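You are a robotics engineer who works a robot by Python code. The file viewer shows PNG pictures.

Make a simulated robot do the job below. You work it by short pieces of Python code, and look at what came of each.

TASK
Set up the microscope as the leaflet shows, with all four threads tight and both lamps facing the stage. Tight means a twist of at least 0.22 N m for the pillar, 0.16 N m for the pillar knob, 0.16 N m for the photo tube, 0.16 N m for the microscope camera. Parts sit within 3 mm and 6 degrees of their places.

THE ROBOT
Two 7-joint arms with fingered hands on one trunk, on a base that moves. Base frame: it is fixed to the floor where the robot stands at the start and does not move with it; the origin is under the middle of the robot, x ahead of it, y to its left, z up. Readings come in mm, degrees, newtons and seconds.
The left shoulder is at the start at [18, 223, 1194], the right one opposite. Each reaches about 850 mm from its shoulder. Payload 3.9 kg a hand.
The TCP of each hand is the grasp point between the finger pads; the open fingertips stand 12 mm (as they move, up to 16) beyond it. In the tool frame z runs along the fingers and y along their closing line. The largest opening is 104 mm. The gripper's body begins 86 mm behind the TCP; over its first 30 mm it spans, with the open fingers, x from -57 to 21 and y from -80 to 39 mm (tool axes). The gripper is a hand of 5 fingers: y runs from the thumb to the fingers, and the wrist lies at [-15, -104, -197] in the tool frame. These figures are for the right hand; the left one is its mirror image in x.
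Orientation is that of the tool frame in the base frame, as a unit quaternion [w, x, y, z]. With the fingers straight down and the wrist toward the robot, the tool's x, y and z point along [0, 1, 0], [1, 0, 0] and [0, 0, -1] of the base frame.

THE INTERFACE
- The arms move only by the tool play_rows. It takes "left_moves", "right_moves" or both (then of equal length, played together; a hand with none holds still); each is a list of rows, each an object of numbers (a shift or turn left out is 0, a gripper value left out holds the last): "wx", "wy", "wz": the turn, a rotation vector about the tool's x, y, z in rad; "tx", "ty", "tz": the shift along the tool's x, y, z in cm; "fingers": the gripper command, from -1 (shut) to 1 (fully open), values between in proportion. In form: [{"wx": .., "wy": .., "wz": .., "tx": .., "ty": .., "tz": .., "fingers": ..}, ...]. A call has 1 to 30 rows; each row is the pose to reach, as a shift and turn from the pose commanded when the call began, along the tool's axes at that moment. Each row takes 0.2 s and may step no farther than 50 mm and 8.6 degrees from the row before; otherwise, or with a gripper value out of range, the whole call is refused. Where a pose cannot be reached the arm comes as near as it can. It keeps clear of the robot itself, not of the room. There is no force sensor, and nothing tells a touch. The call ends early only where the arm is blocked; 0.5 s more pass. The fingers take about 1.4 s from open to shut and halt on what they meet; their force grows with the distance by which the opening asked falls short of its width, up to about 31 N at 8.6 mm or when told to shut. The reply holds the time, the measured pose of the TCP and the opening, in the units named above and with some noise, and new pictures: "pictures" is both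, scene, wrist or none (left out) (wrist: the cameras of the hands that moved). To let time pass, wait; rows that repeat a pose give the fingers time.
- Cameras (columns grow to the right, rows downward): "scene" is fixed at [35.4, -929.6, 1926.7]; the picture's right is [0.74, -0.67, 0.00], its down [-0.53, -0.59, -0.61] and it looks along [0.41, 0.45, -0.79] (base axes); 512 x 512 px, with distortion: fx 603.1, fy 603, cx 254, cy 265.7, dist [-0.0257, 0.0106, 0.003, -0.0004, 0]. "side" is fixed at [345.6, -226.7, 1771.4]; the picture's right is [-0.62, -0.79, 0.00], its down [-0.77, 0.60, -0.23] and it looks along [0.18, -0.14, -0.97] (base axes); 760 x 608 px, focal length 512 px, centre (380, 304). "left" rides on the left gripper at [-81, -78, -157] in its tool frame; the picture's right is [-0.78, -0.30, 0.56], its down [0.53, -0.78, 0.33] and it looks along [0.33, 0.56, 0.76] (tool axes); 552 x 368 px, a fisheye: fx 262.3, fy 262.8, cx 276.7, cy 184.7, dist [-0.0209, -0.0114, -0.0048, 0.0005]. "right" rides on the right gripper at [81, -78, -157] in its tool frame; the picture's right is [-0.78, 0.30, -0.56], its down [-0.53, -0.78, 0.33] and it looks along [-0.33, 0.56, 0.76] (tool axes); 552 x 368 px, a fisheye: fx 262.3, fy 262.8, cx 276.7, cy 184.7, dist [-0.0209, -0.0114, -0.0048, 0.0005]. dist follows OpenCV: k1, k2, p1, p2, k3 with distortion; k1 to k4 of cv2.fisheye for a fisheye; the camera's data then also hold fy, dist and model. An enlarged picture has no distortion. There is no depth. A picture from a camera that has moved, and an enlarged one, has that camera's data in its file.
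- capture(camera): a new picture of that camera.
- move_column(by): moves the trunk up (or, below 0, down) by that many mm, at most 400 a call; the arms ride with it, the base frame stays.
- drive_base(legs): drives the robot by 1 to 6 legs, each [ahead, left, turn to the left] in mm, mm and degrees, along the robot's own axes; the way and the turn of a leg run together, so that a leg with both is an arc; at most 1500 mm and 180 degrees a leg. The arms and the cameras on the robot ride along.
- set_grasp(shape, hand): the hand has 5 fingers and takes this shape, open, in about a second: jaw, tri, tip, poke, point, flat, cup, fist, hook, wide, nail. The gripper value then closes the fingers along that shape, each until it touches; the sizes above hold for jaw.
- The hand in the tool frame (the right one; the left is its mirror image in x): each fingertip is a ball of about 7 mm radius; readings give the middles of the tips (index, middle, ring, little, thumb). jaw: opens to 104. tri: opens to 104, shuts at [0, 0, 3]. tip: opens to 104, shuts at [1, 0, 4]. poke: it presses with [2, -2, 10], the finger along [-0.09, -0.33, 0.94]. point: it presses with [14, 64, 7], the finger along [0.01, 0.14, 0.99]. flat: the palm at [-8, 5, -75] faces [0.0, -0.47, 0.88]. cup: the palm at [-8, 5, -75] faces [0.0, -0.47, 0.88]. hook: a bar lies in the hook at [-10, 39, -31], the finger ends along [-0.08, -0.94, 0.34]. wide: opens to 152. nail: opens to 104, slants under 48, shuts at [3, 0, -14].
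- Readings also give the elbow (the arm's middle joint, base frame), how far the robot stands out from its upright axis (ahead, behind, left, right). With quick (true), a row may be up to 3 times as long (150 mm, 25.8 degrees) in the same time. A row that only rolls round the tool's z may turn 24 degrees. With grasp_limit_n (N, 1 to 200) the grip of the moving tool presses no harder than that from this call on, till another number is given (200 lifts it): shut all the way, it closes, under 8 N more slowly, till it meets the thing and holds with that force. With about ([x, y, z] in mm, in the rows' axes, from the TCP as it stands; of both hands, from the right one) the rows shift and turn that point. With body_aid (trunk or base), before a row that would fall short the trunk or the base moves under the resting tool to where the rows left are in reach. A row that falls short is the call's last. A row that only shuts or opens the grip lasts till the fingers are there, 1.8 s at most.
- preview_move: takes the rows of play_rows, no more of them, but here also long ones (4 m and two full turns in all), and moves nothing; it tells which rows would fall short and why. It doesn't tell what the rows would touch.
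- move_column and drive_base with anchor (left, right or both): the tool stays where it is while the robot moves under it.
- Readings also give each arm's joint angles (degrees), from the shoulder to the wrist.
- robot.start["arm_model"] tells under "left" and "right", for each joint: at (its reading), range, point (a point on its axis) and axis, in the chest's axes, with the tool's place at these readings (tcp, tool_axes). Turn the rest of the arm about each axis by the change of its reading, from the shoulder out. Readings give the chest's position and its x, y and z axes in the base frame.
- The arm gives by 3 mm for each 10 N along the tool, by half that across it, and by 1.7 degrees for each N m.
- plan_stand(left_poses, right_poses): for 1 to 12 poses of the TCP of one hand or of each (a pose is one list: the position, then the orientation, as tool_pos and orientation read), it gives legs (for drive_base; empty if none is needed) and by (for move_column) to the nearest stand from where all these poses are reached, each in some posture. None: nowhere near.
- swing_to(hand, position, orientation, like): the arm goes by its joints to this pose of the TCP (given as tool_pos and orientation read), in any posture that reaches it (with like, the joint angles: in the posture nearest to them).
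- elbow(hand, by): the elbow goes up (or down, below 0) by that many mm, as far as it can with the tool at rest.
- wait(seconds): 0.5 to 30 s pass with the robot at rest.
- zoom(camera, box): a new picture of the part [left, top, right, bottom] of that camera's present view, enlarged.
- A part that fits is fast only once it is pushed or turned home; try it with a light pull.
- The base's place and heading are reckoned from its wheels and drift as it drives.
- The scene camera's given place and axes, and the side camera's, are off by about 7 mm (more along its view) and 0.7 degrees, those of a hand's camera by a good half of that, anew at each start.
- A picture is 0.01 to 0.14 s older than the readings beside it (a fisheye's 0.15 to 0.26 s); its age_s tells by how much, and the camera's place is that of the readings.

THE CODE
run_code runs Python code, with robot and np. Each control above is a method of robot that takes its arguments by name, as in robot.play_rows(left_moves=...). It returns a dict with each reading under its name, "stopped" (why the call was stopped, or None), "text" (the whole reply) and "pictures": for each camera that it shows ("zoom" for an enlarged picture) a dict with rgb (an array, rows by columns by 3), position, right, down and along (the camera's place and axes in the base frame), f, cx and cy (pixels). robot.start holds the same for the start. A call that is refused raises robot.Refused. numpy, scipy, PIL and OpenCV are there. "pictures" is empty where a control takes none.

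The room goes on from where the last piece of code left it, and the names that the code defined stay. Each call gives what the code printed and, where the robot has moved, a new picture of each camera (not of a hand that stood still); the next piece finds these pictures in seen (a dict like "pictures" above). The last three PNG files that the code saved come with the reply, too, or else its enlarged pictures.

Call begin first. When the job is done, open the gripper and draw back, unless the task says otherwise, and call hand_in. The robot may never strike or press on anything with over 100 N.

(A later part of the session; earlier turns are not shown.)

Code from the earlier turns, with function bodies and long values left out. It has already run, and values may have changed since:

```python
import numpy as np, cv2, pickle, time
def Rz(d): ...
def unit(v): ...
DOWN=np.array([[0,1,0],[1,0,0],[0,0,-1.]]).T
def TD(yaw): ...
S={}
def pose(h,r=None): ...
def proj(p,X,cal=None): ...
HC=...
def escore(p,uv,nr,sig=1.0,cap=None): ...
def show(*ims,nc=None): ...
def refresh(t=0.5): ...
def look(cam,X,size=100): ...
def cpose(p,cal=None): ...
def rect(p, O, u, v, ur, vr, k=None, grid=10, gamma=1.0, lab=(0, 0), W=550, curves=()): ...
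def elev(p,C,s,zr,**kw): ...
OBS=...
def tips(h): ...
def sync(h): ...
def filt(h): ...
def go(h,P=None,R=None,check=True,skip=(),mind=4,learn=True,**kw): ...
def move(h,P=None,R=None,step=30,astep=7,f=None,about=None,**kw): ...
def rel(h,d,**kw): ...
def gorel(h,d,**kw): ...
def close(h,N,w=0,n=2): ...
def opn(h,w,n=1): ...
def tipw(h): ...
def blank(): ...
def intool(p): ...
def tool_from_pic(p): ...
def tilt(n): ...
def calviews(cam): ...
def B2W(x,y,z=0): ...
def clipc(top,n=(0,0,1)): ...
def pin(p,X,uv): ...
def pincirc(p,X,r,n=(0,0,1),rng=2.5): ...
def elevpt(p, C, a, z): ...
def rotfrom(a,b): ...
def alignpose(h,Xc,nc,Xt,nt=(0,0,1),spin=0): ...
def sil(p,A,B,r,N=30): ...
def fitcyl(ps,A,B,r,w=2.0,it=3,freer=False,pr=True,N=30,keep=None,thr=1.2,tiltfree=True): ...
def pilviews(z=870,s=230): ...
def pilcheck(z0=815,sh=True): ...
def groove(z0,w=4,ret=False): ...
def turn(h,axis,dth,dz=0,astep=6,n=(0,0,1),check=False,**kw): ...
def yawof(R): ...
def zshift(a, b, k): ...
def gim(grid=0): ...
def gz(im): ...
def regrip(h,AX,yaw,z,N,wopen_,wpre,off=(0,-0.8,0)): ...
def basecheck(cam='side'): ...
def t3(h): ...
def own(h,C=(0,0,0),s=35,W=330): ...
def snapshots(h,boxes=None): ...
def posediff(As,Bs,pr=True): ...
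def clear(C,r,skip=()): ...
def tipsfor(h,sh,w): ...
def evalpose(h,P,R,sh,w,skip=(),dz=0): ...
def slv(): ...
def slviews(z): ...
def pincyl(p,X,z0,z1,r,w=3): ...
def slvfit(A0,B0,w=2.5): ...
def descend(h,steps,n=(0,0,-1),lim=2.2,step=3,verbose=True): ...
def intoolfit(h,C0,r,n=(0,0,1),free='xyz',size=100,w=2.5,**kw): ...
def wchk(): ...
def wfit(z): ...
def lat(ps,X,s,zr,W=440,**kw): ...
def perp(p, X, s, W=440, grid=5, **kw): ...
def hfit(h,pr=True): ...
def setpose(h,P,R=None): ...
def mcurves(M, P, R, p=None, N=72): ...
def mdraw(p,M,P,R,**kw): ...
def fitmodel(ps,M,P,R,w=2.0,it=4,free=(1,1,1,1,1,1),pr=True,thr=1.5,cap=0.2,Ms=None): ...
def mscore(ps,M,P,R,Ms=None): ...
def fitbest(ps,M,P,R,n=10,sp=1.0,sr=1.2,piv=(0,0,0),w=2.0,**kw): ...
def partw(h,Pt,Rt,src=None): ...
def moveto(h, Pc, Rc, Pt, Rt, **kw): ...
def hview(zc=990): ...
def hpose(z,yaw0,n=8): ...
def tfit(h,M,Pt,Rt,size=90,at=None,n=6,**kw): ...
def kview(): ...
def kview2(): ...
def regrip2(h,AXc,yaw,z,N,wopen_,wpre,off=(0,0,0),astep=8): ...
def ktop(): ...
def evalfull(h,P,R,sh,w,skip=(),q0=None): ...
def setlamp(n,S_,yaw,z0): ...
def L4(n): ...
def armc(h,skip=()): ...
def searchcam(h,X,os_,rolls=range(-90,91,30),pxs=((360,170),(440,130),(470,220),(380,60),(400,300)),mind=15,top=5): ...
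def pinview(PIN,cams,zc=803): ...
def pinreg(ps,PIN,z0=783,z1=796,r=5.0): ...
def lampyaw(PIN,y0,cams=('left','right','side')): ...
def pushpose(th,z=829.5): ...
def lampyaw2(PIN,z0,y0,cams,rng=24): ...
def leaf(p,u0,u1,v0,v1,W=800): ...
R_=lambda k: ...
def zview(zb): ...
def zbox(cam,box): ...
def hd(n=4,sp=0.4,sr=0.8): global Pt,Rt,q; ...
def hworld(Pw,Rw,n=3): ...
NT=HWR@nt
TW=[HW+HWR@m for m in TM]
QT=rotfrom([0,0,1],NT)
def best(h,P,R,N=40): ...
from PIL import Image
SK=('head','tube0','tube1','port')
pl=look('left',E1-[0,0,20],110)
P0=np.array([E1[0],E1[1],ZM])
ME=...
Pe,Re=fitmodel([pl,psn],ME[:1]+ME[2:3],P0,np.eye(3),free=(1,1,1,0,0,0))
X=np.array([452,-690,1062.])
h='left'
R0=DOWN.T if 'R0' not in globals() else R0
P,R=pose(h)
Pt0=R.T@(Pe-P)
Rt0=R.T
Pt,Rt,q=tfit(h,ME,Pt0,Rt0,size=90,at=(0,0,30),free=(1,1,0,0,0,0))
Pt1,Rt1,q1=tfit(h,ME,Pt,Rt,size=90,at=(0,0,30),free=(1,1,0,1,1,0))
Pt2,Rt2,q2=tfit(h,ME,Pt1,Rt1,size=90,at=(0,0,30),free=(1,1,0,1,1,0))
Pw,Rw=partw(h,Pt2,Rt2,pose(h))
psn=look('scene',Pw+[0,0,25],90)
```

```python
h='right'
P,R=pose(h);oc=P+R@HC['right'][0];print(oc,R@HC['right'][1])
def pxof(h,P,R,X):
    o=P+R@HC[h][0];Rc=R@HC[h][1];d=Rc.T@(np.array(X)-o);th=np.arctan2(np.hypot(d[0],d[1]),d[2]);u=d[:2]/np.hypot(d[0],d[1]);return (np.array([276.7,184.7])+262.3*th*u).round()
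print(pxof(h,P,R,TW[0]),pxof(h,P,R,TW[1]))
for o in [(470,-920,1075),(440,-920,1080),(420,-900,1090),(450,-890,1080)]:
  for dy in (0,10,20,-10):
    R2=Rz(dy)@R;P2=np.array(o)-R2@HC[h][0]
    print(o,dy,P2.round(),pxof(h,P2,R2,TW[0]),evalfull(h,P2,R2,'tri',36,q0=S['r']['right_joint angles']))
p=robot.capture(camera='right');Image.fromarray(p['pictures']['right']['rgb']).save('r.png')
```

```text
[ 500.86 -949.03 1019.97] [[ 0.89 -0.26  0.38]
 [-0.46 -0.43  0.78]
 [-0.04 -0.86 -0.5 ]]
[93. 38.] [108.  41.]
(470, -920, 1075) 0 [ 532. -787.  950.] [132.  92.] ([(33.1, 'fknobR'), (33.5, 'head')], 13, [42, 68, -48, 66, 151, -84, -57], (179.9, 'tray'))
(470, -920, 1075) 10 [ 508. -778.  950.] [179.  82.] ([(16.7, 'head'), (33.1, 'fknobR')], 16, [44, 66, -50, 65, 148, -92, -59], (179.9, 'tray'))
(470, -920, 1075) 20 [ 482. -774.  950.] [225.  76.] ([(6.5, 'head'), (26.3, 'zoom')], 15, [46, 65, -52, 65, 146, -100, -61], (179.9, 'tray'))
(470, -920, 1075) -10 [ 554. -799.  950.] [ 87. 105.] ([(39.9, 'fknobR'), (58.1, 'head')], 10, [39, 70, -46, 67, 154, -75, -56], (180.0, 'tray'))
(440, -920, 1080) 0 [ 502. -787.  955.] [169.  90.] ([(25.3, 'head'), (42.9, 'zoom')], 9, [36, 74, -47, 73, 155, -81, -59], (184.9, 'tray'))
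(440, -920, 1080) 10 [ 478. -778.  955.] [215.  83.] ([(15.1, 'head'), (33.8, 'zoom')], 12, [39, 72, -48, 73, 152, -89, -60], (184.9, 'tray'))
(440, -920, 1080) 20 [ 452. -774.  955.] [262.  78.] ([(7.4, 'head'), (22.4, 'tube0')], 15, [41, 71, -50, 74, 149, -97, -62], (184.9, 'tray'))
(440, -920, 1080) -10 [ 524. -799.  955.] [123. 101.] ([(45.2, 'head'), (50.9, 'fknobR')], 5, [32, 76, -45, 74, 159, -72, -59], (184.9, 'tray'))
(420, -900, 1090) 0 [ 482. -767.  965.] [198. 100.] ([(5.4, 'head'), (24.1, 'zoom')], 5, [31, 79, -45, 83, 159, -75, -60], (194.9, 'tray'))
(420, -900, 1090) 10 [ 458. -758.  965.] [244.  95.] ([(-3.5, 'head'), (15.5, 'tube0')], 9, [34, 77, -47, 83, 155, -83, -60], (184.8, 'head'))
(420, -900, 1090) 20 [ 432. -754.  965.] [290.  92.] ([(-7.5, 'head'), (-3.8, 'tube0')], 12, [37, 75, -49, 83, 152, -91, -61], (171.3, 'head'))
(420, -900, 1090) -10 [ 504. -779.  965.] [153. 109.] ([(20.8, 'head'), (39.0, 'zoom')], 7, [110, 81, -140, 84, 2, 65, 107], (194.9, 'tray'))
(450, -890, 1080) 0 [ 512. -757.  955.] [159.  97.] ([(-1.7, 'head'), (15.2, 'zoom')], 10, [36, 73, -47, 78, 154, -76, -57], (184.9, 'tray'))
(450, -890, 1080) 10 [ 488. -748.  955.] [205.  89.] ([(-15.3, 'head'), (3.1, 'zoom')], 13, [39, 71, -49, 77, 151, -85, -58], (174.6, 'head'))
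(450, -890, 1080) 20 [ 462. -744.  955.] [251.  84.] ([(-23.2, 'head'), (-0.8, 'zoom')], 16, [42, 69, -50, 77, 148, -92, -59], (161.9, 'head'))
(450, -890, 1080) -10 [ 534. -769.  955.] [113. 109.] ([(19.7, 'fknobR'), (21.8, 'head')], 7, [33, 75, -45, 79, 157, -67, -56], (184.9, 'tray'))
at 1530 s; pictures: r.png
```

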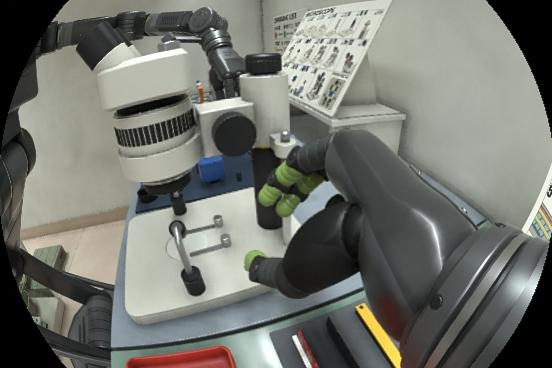

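```python
h='right'
R2=Rz(10)@R;P2=np.array((460,-935,1075))-R2@HC[h][0]
print(evalfull(h,P2,R2,'tri',36,q0=S['r']['right_joint angles']))
go(h,P2,R2,mind=15);OBSR3=(P2,R2)
h='left'
Pt,Rt=Pt2,Rt2
go(h,(560,-480,1130),TD(-85),step=18)
RI=QT@TD(-90)
go(h,TW[0]+NT*(34+70)+[10,70,10],RI,step=18)
go(h,TW[0]+NT*(34+45),RI,step=12)
print(armc(h))
refresh(0.6)
Pw,Rw=partw(h,Pt,Rt,pose(h))
MT=[('c',(0,0,0),15.17,(0,0,1),'face'),('c',(0,0,0),18.8,(0,0,1),'top'),('s',(0,0,-25),(0,0,-1),18.8)]
X=TW[0]+NT*30
ps={c:look(c,X,130) for c in ('left','right','scene','side')}
def md2(p,L):
    q=dict(p)
    for M,P,R in L:q['rgb']=mdraw(q,M,P,R)
    return q['rgb']
ME2=ME+[('s',(0,0,1),(0,0,21),15),('c',(0,0,0),15,(0,0,1),'bot')]
show(*[md2(p,[(ME2,Pw,Rw),(MT,TW[0],QT)]) for p in ps.values()],nc=2)
```

```text
([(30.4, 'head'), (47.4, 'zoom')], 15, [43, 68, -49, 64, 149, -94, -61], (180.0, 'tray'))
right P [ 497.1 -792.9  949.6] err [-0.45  0.09 -0.03] rot [-0.21  0.27 -0.09] w 35.8 q [ 42  68 -48  65 149 -94 -60]
left P [ 560.5 -482.  1131.5] err [ 0.5 -2.   1.5] rot [ 0.22  0.12 -0.07] w 29.4 q [108  20 -88  88 116 -63 -18]
left P [ 413.7 -622.8 1156.4] err [1.27 1.99 2.62] rot [-0.17  0.02 -0.05] w 29.4 q [131  -1 -92 110  80 -49  29]
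left P [ 414.9 -694.8 1122.4] err [-0.04  0.88  0.25] rot [ 0.08  0.12 -0.1 ] w 29.4 q [126 -14 -93  98  75 -50  30]
arm clear [(215.9, 'tube1'), (231.0, 'tube0')]
None
at 1540 s; pictures: scene, right, left, side, v187.png
```

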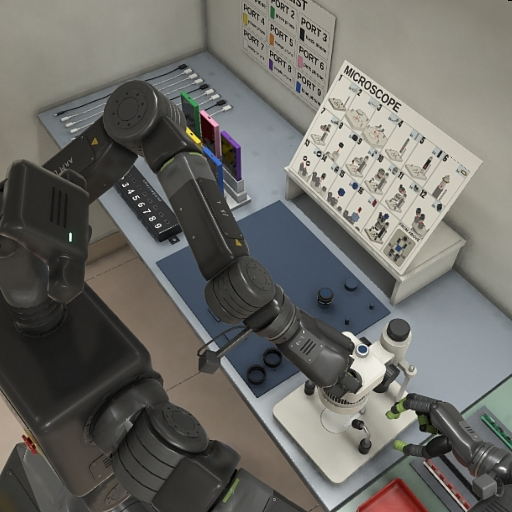

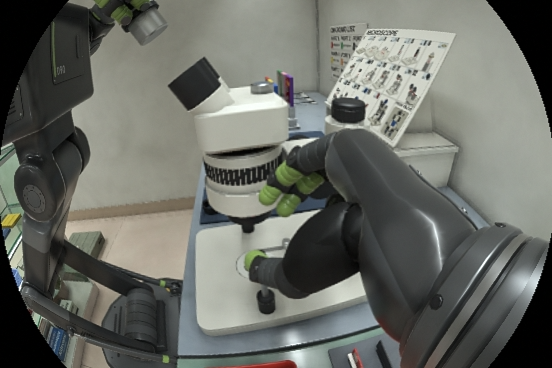

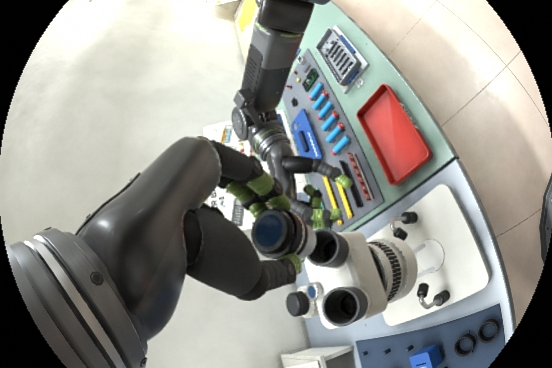

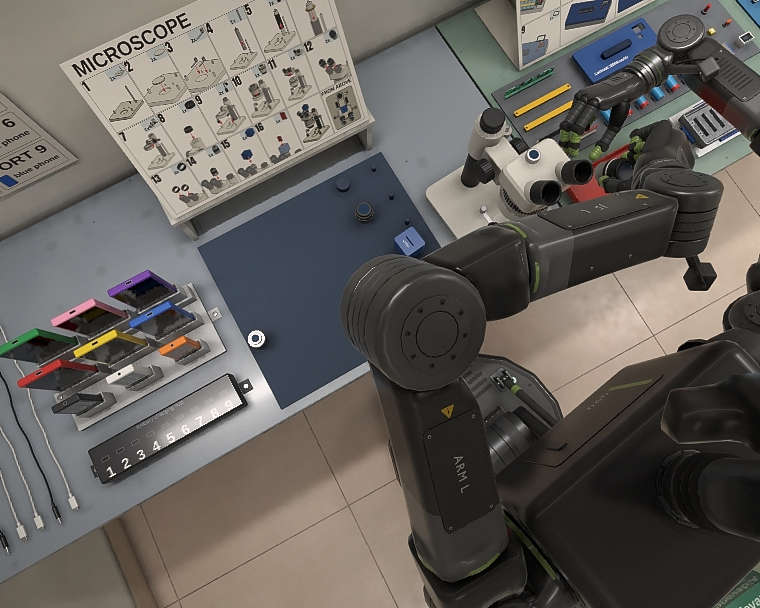

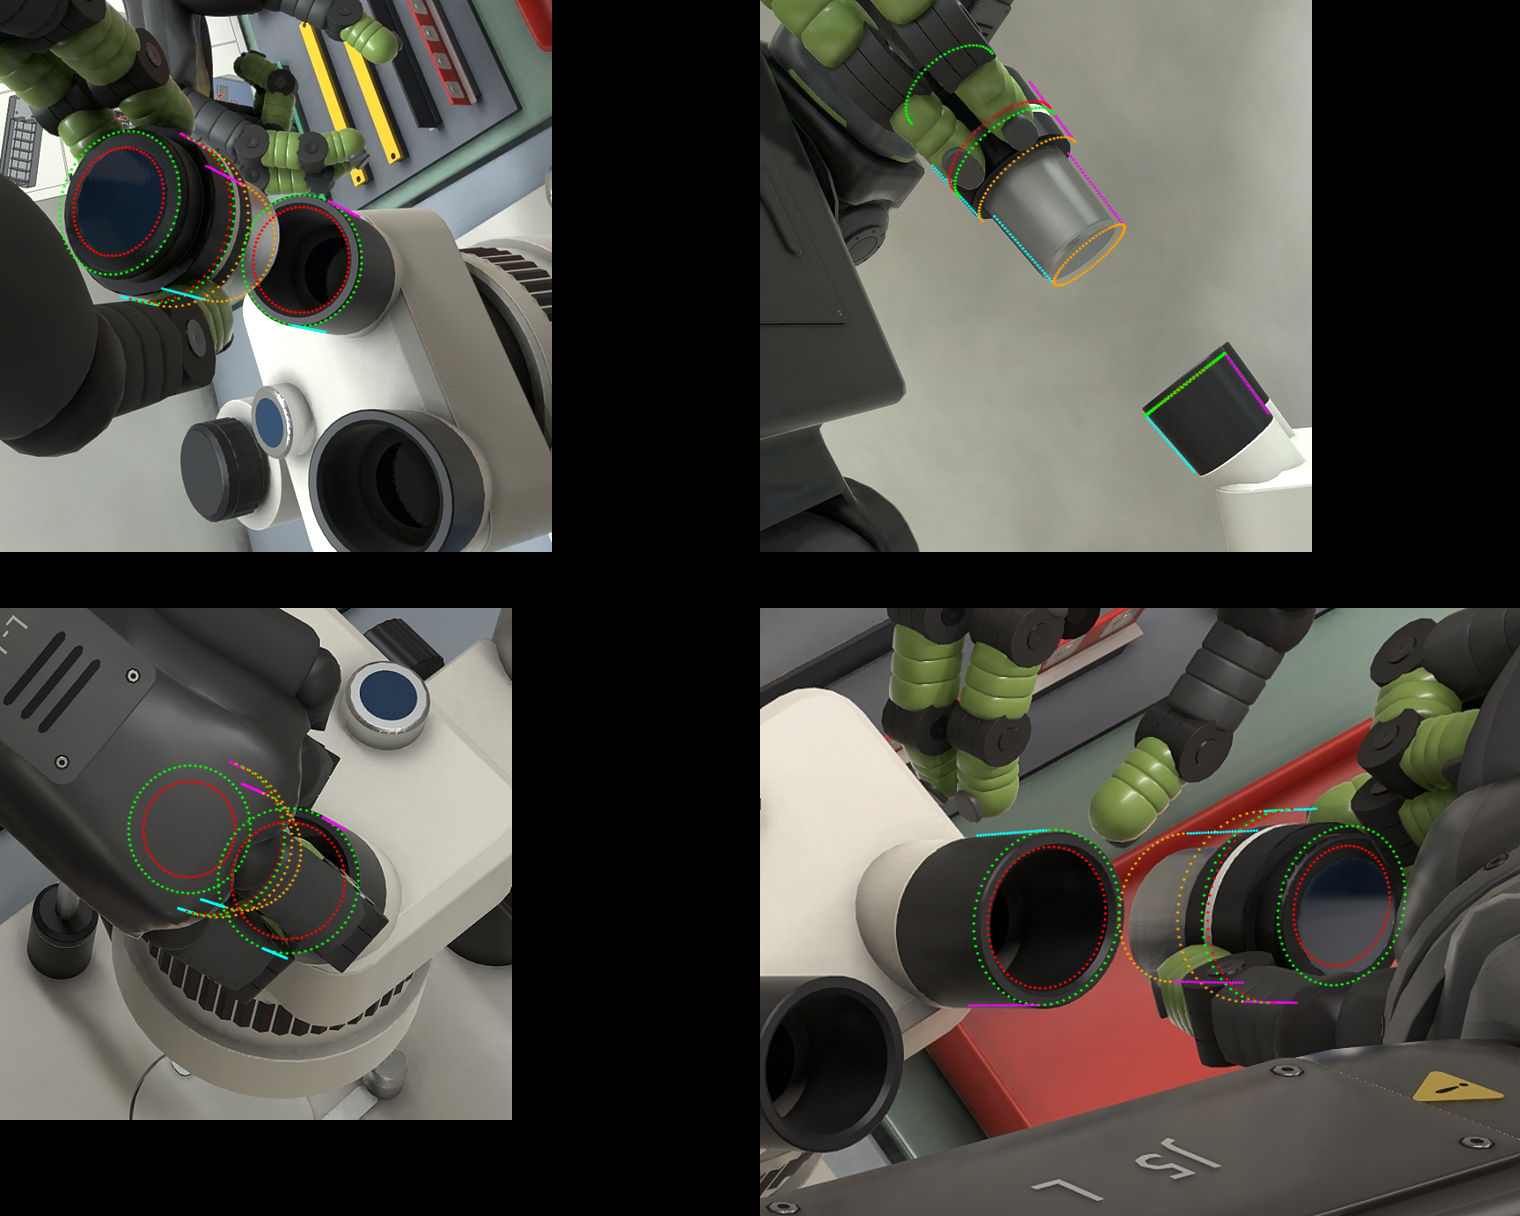

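```python
def axu(p,C,n):
    o,_=cpose(p);d=unit(np.array(C,float)-o);return unit(np.cross(d,n))
def axview(p,C,n,s,zr,**kw):
    return rect(p,C,axu(p,C,n),n,(-s,s),zr,**kw)
def axedges(p,C,n,r,z0,z1,c0=0,w=3.0,pr=None):
    # lateral places of both silhouettes of a cylinder between heights z0..z1, in the plane through the axis
    o,_=cpose(p);u=axu(p,C,n);C=np.array(C,float);dv=(C-o);dv=dv-n*(dv@n);D=np.linalg.norm(dv);ra=r/np.sqrt(1-(r/D)**2)
    zs=np.linspace(z0,z1,25);out=[]
    for sg in (-1,1):
        g=np.arange(-w,w+.01,0.05)+sg*ra+c0;best=None
        for sl in np.arange(-5,5.1,0.5):
            X=C+(g[:,None]+np.tan(np.radians(sl))*(zs-zs.mean())[None])[...,None]*u+zs[None,:,None]*n
            uv=proj(p,X);d=unit(uv[len(g)//2,-1]-uv[len(g)//2,0]);nr=np.array([d[1],-d[0]])
            sc=np.sqrt(np.abs(escore(p,uv,np.broadcast_to(nr,uv.shape),0.8))).mean(1);i=sc.argmax()
            if best is None or sc[i]>best[0]:best=(sc[i],g[i],sl)
        out.append(best)
    c=(out[0][1]+out[1][1])/2
    if pr:print(pr,'centre %.2f'%c,'r %.2f (exp %.2f)'%((out[1][1]-out[0][1])/2,ra),'slopes',out[0][2],out[1][2],'edges %.2f %.2f'%(out[0][1],out[1][1]),'sc %.1f %.1f'%(out[0][0],out[1][0]),'u',u.round(2))
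    return c,u
go(h,TW[0]+NT*(34+14),RI,step=8,skip=SK)
refresh(0.8)
X=TW[0]+NT*15
ps={c:look(c,X,110) for c in ('left','right','side')}
for c,p in ps.items():print(c,axu(p,TW[0],NT).round(2))
show(*[axview(p,TW[0],NT,30,(-35,75) if c=='right' else (-60,110),grid=5,W=800 if c=='right' else 1200) for c,p in ps.items()],nc=3)
```

```text
left P [ 430.6 -698.  1095.4] err [ 0.15 -1.21  0.06] rot [ 0.08  0.12 -0.1 ] w 29.4 q [116 -14 -92  98  67 -54  28]
left [-0.6  -0.74 -0.32]
right [0.86 0.08 0.5 ]
side [-0.73  0.52 -0.44]
at 1542 s; pictures: scene, left, side, v188.png
```

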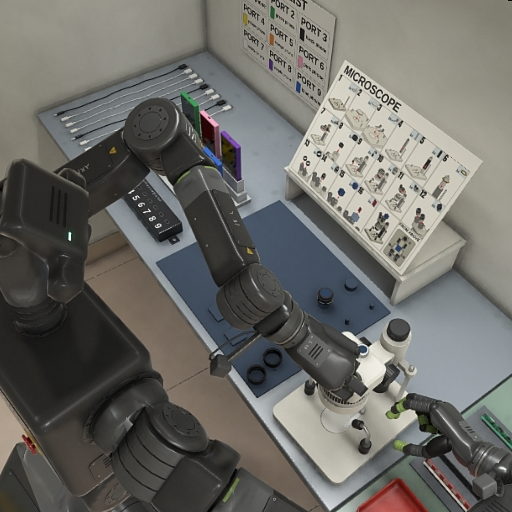

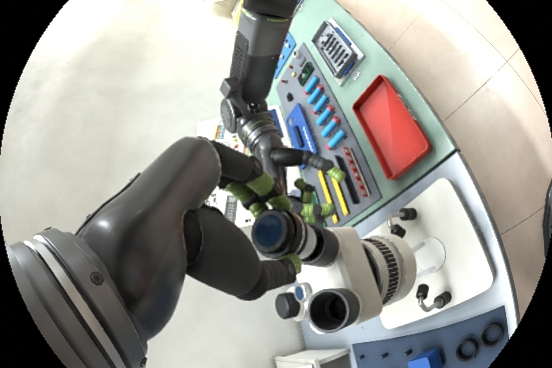

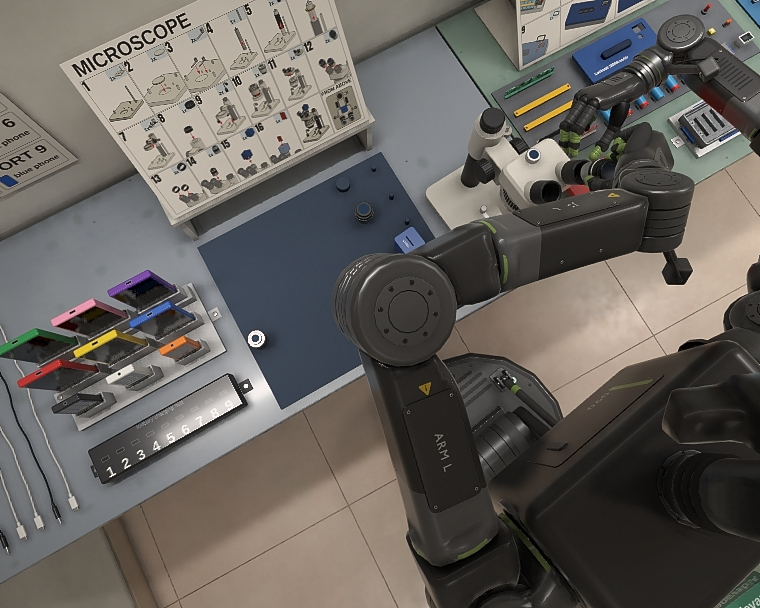

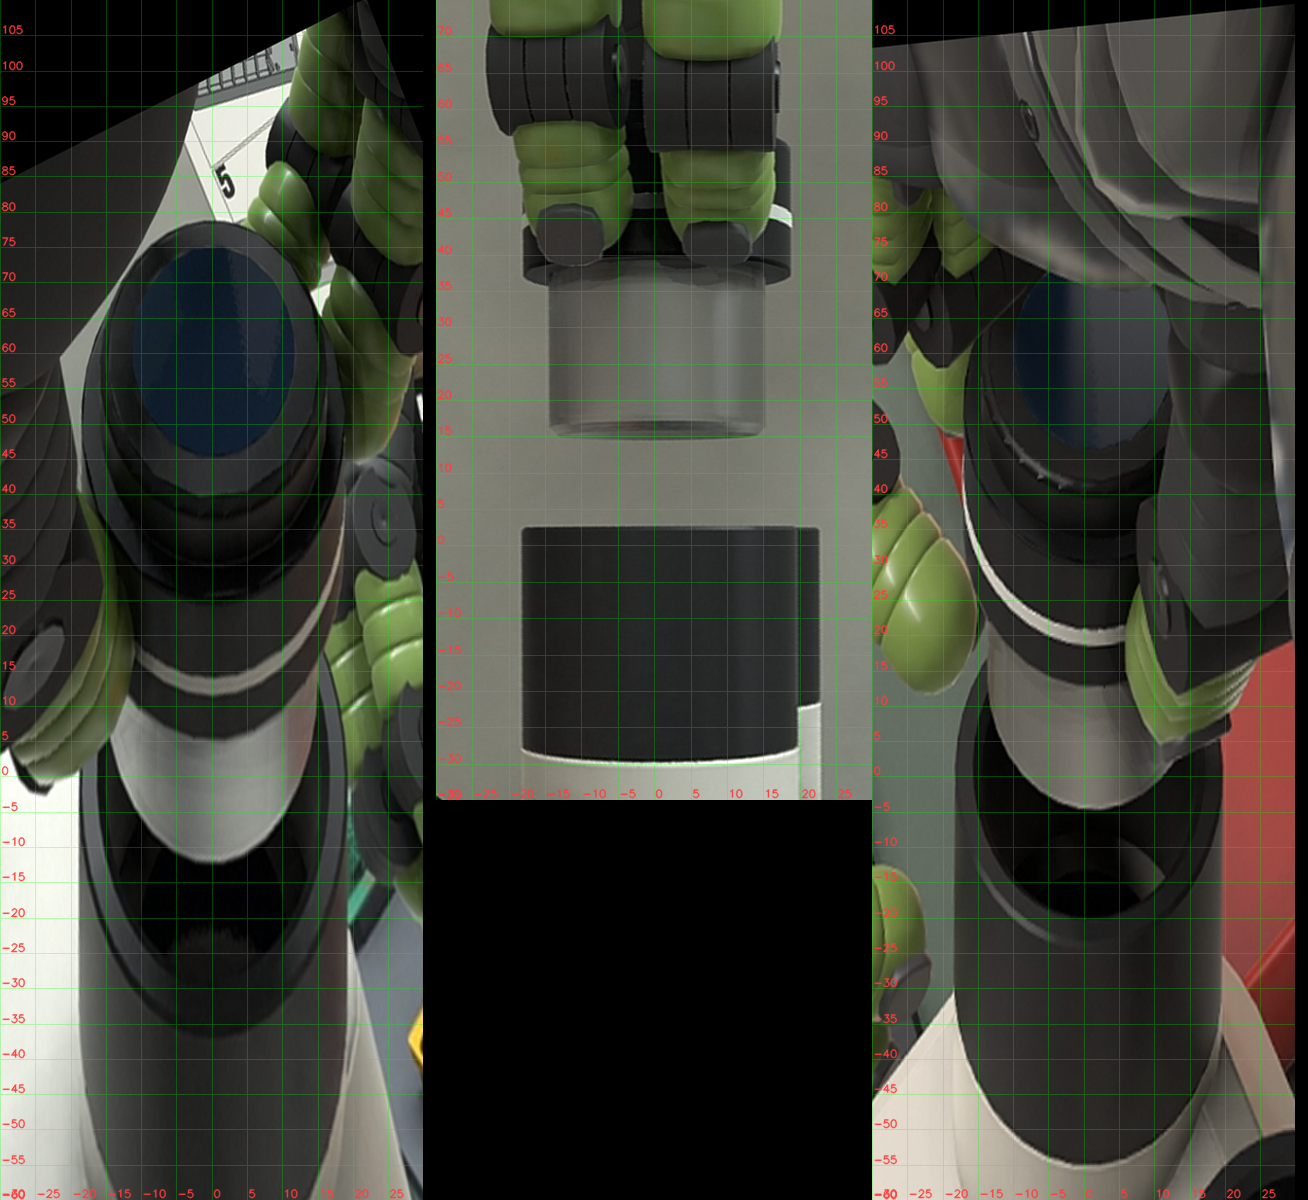

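```python
def reloff(ps,C,n,spec,pr=True):
    A=[];b=[]
    for c,p in ps.items():
        if c not in spec:continue
        (r1,a1,b1),(r2,a2,b2)=spec[c]
        c1,u=axedges(p,C,n,r1,a1,b1,pr=pr and c+' target');c2,u=axedges(p,C,n,r2,a2,b2,pr=pr and c+' part')
        A.append(u);b.append(c2-c1)
    A.append(n);b.append(0);d=np.linalg.lstsq(np.array(A),np.array(b),rcond=None)[0]
    print('offsets',np.round(b[:-1],2),'part-target',d.round(2),'resid',(np.array(A)@d-b).round(2));return d
d=reloff(ps,TW[0],NT,{'left':((18.8,-28,-2),(15,15,22)),'right':((18.8,-25,-2),(15,17,35)),'side':((18.8,-25,-2),(15,15,20))})
axedges(ps['right'],TW[0],NT,18.8,37,45,pr='collar R');axedges(ps['left'],TW[0],NT,18.8,42,52,pr='collar L');axedges(ps['side'],TW[0],NT,18.8,38,50,pr='collar S')
```

```text
left target centre 0.10 r 18.98 (exp 19.08) slopes 0.0 0.0 edges -18.88 19.08 sc 2.8 2.3 u [-0.6  -0.74 -0.32]
left part centre -0.35 r 16.69 (exp 15.14) slopes 5.0 4.0 edges -17.04 16.34 sc 1.8 2.0 u [-0.6  -0.74 -0.32]
right target centre 0.82 r 18.99 (exp 18.86) slopes -0.5 0.0 edges -18.16 19.81 sc 2.6 2.1 u [0.86 0.08 0.5 ]
right part centre 0.35 r 14.83 (exp 15.03) slopes -0.5 0.0 edges -14.48 15.18 sc 2.2 1.7 u [0.86 0.08 0.5 ]
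side target centre 0.55 r 18.91 (exp 18.81) slopes 0.5 0.5 edges -18.36 19.46 sc 2.2 2.1 u [-0.73  0.52 -0.44]
side part centre 0.52 r 14.18 (exp 15.01) slopes 3.0 -0.5 edges -13.66 14.71 sc 1.8 1.9 u [-0.73  0.52 -0.44]
offsets [-0.45 -0.47 -0.03] part-target [-0.07  0.36 -0.06] resid [ 0.25  0.41  0.29 -0.  ]
collar R centre 0.37 r 18.34 (exp 18.86) slopes 3.0 2.5 edges -17.96 18.71 sc 2.5 2.3 u [0.86 0.08 0.5 ]
collar L centre 0.02 r 18.50 (exp 19.08) slopes -1.0 4.0 edges -18.48 18.53 sc 2.5 2.1 u [-0.6  -0.74 -0.32]
collar S centre 0.97 r 17.89 (exp 18.81) slopes -2.0 0.0 edges -16.91 18.86 sc 2.4 1.1 u [-0.73  0.52 -0.44]
at 1542 s; pictures: none, as the robot has not moved
```

```python
e1=QT@Rz(-4.35)@np.array([1.,0,0]);e1=unit(np.cross(np.array([0.076,0.997,0]),NT));e2=np.cross(NT,e1);print(e1,e2)
rel(h,0.55*e1-0.5*e2-10*NT,step=4)
refresh(0.8)
X=TW[0]+NT*10
ps={c:look(c,X,100) for c in ('left','right','side')}
for c,p in ps.items():axedges(p,TW[0],NT,18.8,-25,-2,pr=c+' tube')
axedges(ps['right'],TW[0],NT,14.83,8,24,pr='barrel R');axedges(ps['left'],TW[0],NT,18.4,30,42,pr='collar L');axedges(ps['side'],TW[0],NT,18.4,28,40,pr='collar S')
show(*[axview(p,TW[0],NT,25,(-20,45) if c=='right' else (-40,60),grid=5,W=650 if c=='right' else 1000) for c,p in ps.items()],nc=3)
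```

```text
[ 0.86 -0.07  0.5 ] [0.07 1.   0.  ]
left P [ 436.6 -698.1 1086.2] err [ 0.71 -0.42 -0.76] rot [ 0.08  0.12 -0.1 ] w 29.4 q [115 -14 -93  97  66 -53  28]
left tube centre 0.35 r 19.13 (exp 19.08) slopes 0.5 0.5 edges -18.78 19.48 sc 2.2 2.2 u [-0.6  -0.74 -0.32]
right tube centre 0.77 r 18.99 (exp 18.86) slopes 0.0 0.0 edges -18.21 19.76 sc 2.6 2.2 u [0.86 0.08 0.5 ]
side tube centre 0.57 r 18.94 (exp 18.81) slopes 0.5 1.0 edges -18.36 19.51 sc 2.2 1.9 u [-0.73  0.52 -0.44]
barrel R centre 0.57 r 14.83 (exp 14.86) slopes -0.5 -0.5 edges -14.26 15.41 sc 2.2 1.8 u [0.86 0.08 0.5 ]
collar L centre 0.27 r 18.53 (exp 18.66) slopes -0.5 4.0 edges -18.26 18.81 sc 2.5 2.0 u [-0.6  -0.74 -0.32]
collar S centre 0.27 r 17.54 (exp 18.41) slopes -2.5 -5.0 edges -17.26 17.81 sc 2.3 1.1 u [-0.73  0.52 -0.44]
at 1544 s; pictures: scene, left, side, v189.png
```

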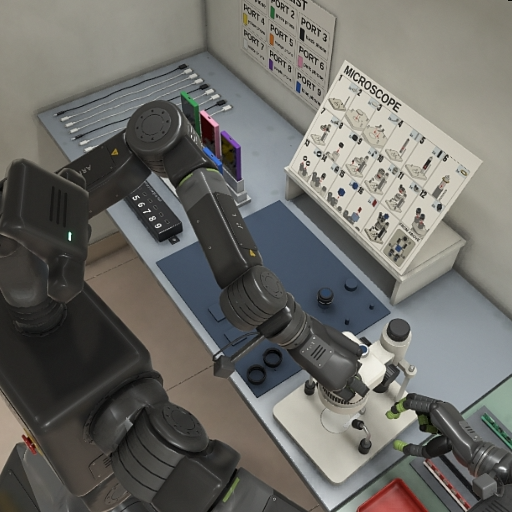

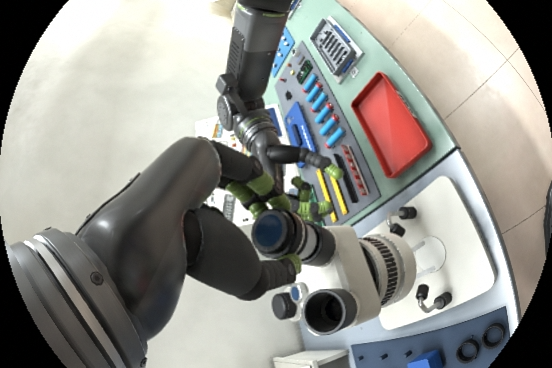

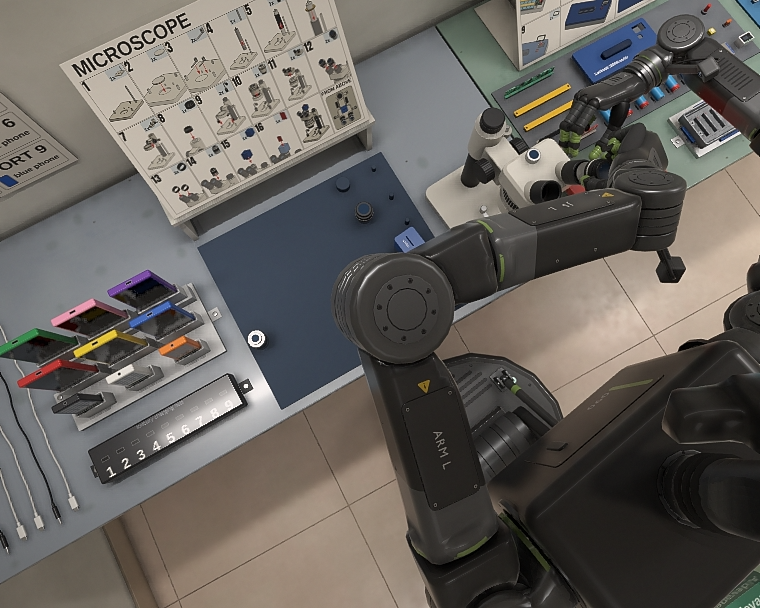

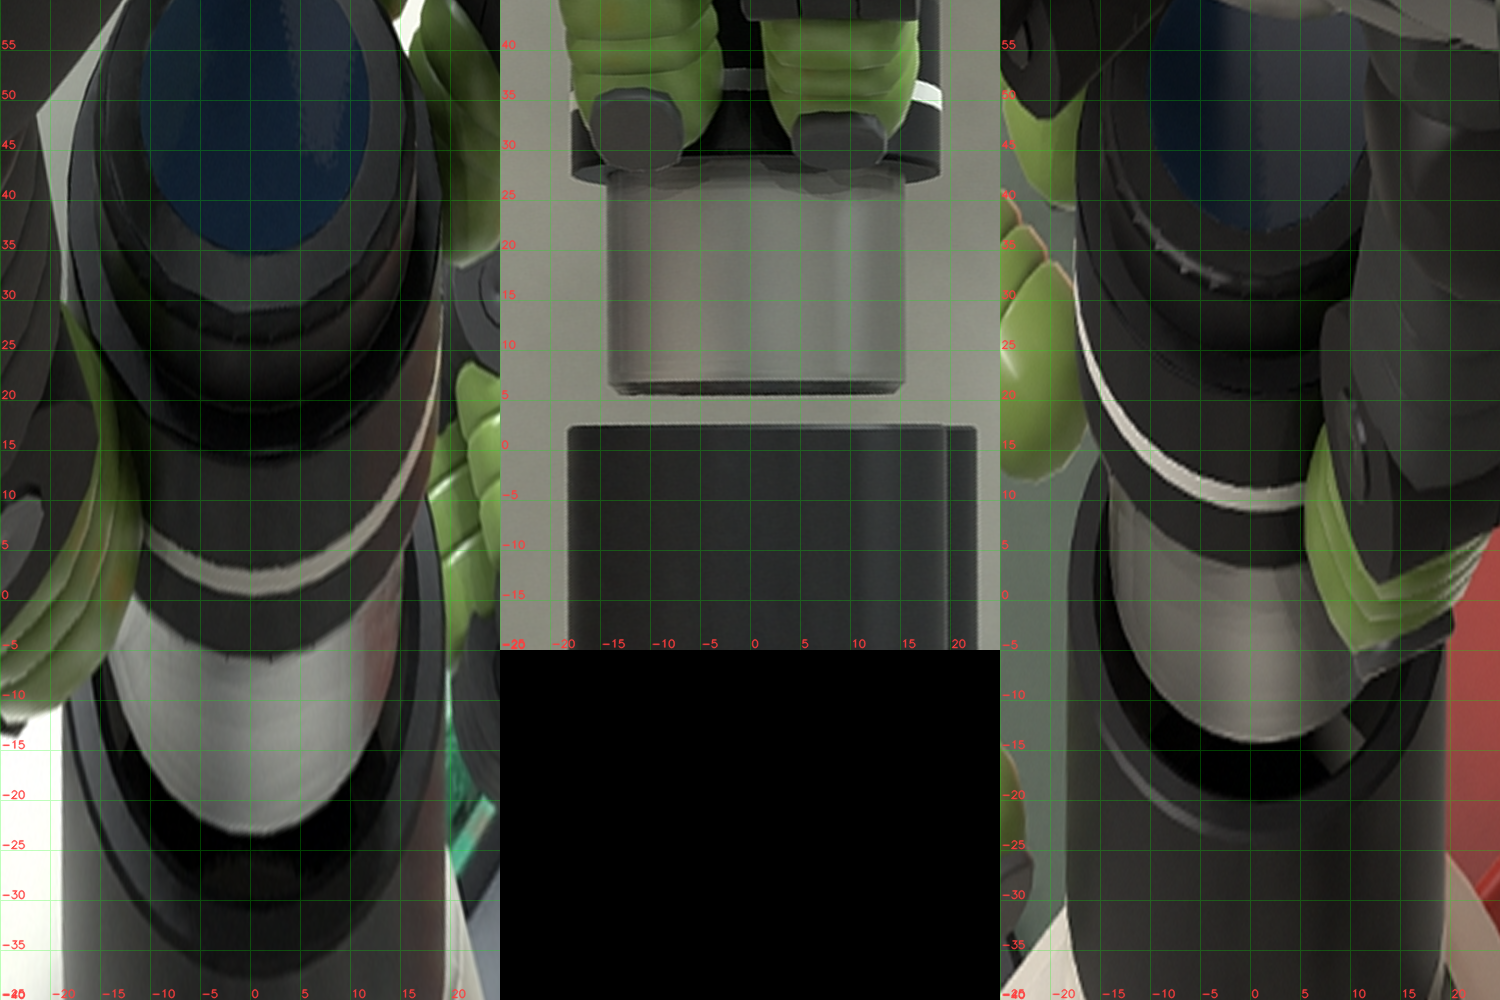

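```python
rel(h,0.2*e1,step=3,verbose=False)
ok=descend(h,[3,3,3,4],n=-NT,lim=2.6)
refresh(0.6);tips(h)
pA=look('right',TW[0]+NT*10,100)
axedges(pA,TW[0],NT,18.8,-25,-2,pr='tube');axedges(pA,TW[0],NT,14.83,4,13,pr='barrel')
show(axview(pA,TW[0],NT,25,(-20,45),grid=5,W=650))
```

```text
z 1084.2 lag -0.6 side [ 0.4 -0.5  0.2] rot [-0.2  0.1 -0. ] w 29.4
z 1081.7 lag -0.0 side [-0.4 -1.6 -0.2] rot [-0.1  0.1 -0. ] w 29.4
z 1078.9 lag -1.2 side [ 1.1 -0.2  0.7] rot [-0.1  0.1 -0. ] w 28.5
z 1076.0 lag -0.7 side [ 1.3 -1.1  0.8] rot [-0.1  0.1 -0. ] w 28.1
left width 27.8 tips [[-9.3, 19.6, 4.2], [10.7, 19.4, 4.2], [24.6, -4.1, -65.0], [36.9, -5.5, -70.2], [0.7, -23.7, 2.9]]
tube centre 0.87 r 19.04 (exp 18.86) slopes -0.5 0.0 edges -18.16 19.91 sc 2.6 2.2 u [0.86 0.08 0.5 ]
barrel centre 1.30 r 14.91 (exp 14.86) slopes 1.5 1.5 edges -13.61 16.21 sc 2.2 2.0 u [0.86 0.08 0.5 ]
at 1548 s; pictures: scene, left, side, v190.png
```

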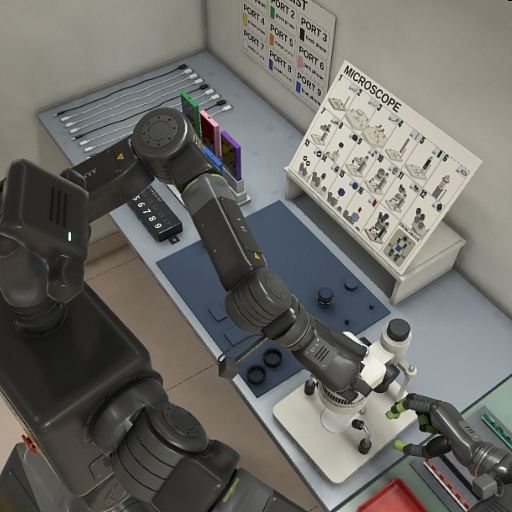

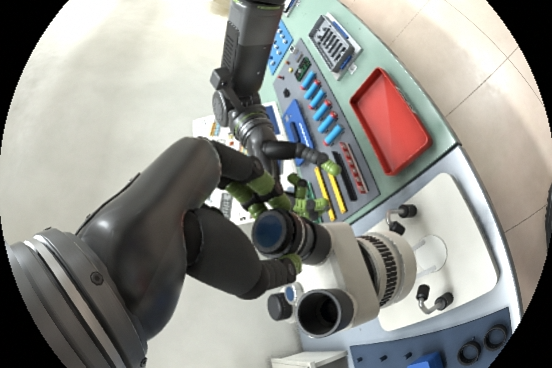

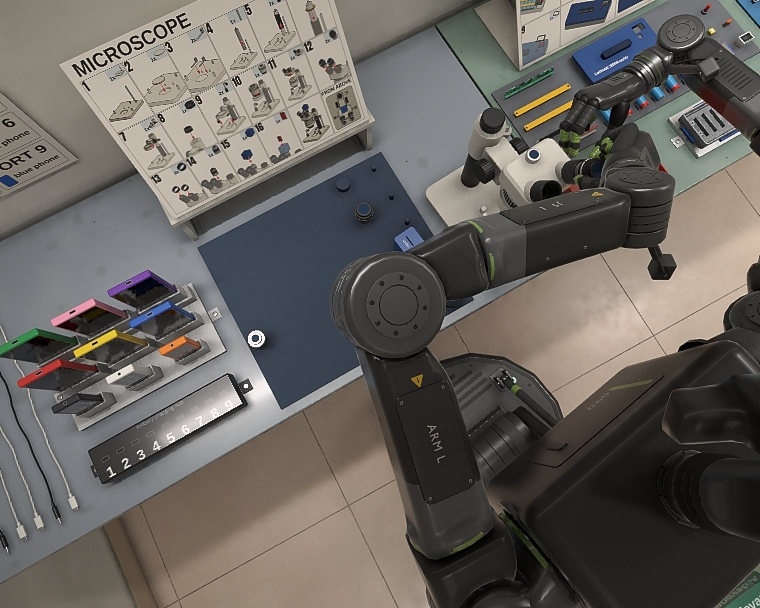

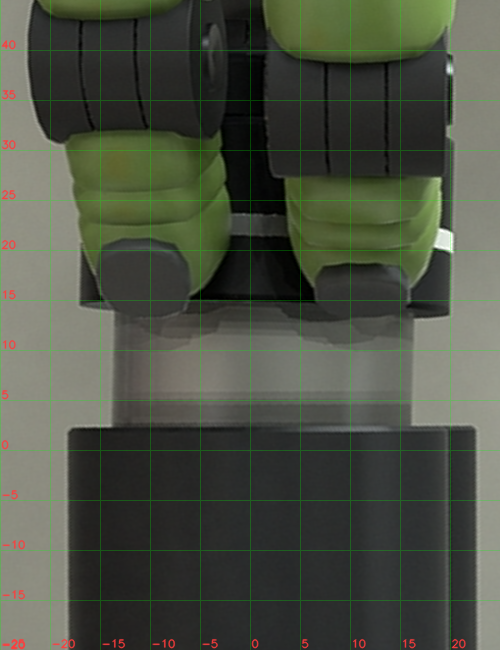

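```python
rel(h,-0.6*e1,step=3,verbose=False)
ok=descend(h,[4,4,3],n=-NT,lim=2.6)
refresh(0.6);tips(h)
pA=look('right',TW[0]+NT*10,100);pB=look('side',TW[0]+NT*10,100)
axedges(pA,TW[0],NT,18.8,-25,-2,pr='tube')
show(axview(pA,TW[0],NT,25,(-20,45),grid=5,W=650),pB['rgb'])
```

```text
z 1072.7 lag 0.0 side [ 1.1 -0.1  0.6] rot [-0.1  0.1 -0. ] w 28.0
z 1068.4 lag 0.2 side [-0.6 -0.1 -0.3] rot [-0.2  0.1 -0. ] w 28.0
z 1065.2 lag -1.2 side [ 0.4 -0.6  0.3] rot [0.1 0.1 0. ] w 28.0
left width 28.0 tips [[-9.3, 19.6, 4.2], [10.7, 19.4, 4.2], [24.6, -4.1, -65.0], [36.9, -5.5, -70.2], [0.7, -23.7, 2.9]]
tube centre 0.82 r 18.99 (exp 18.86) slopes 0.0 0.0 edges -18.16 19.81 sc 2.6 2.2 u [0.86 0.08 0.5 ]
at 1552 s; pictures: scene, left, side, v191.png
```

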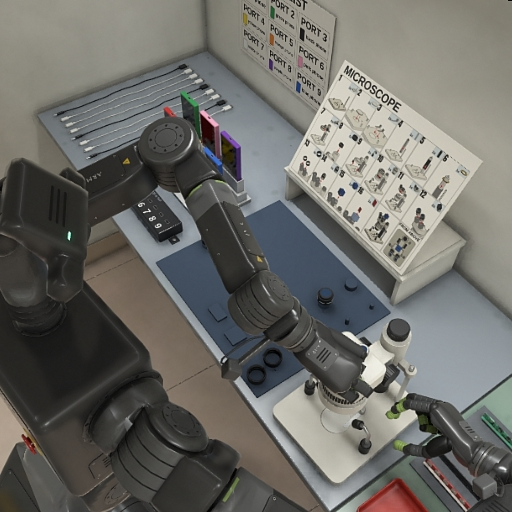

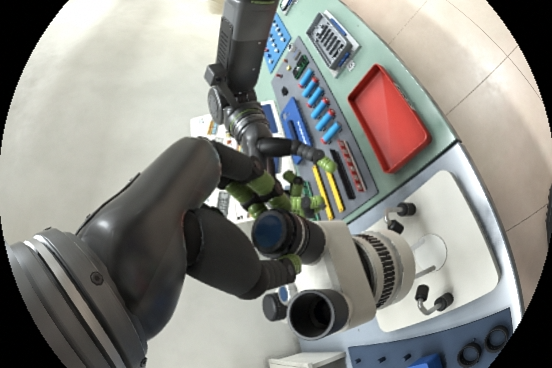

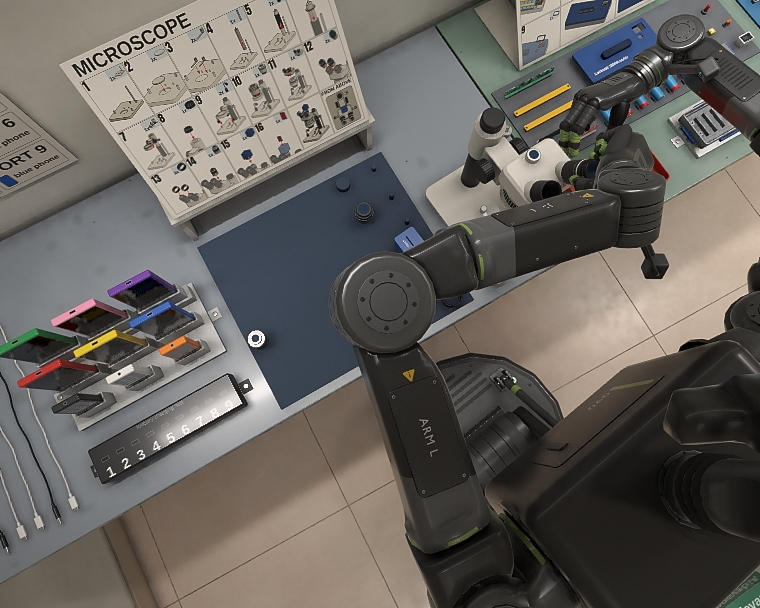

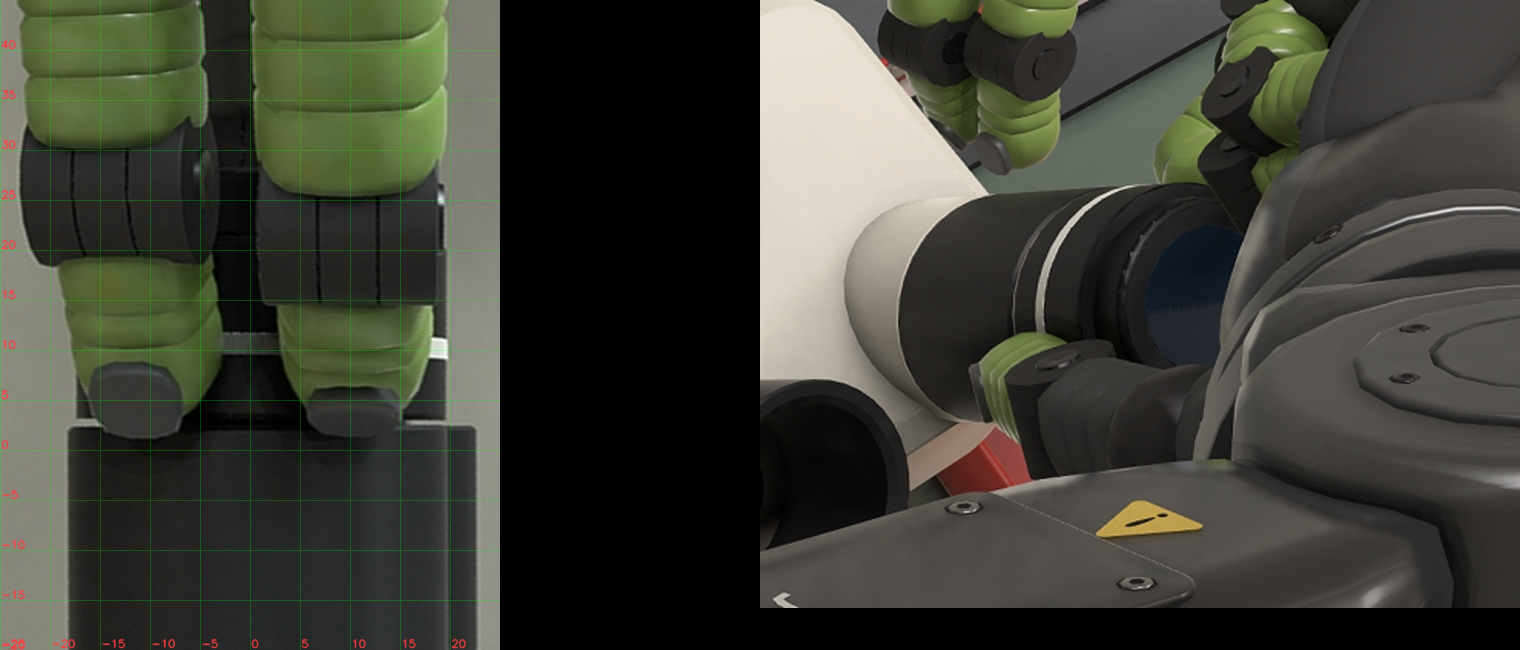

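```python
ok=descend(h,[1.4],n=-NT,lim=2.6)
opn(h,46)
rel(h,NT*45,step=10)
refresh(0.6)
pA=look('right',TW[0]+NT*10,100);pB=look('side',TW[0]+NT*10,120)
axedges(pA,TW[0],NT,18.8,-25,-2,pr='tube')
show(axview(pA,TW[0],NT,25,(-20,45),grid=5,W=650),pB['rgb'])
OBS['ep0']=(*(TW[0]+NT*14)[:2],24,1040,1083)
```

```text
z 1065.3 lag 0.6 side [-0.1 -1.3  0. ] rot [-0.1  0.1 -0. ] w 28.0
left width 46.0 tips [[-8.7, 30.2, 4.1], [9.1, 29.9, 3.7], [25.6, -8.3, -57.0], [37.8, -8.4, -63.8], [0.0, -31.0, 3.4]]
left P [ 425.3 -696.1 1103.7] err [-0.44  0.86 -0.02] rot [-0.14  0.12 -0.16] w 46.1 q [111 -14 -87  98  65 -61  25]
tube centre 0.77 r 18.99 (exp 18.86) slopes -0.5 0.0 edges -18.21 19.76 sc 2.6 2.2 u [0.86 0.08 0.5 ]
at 1556 s; pictures: scene, left, side, v192.png
```

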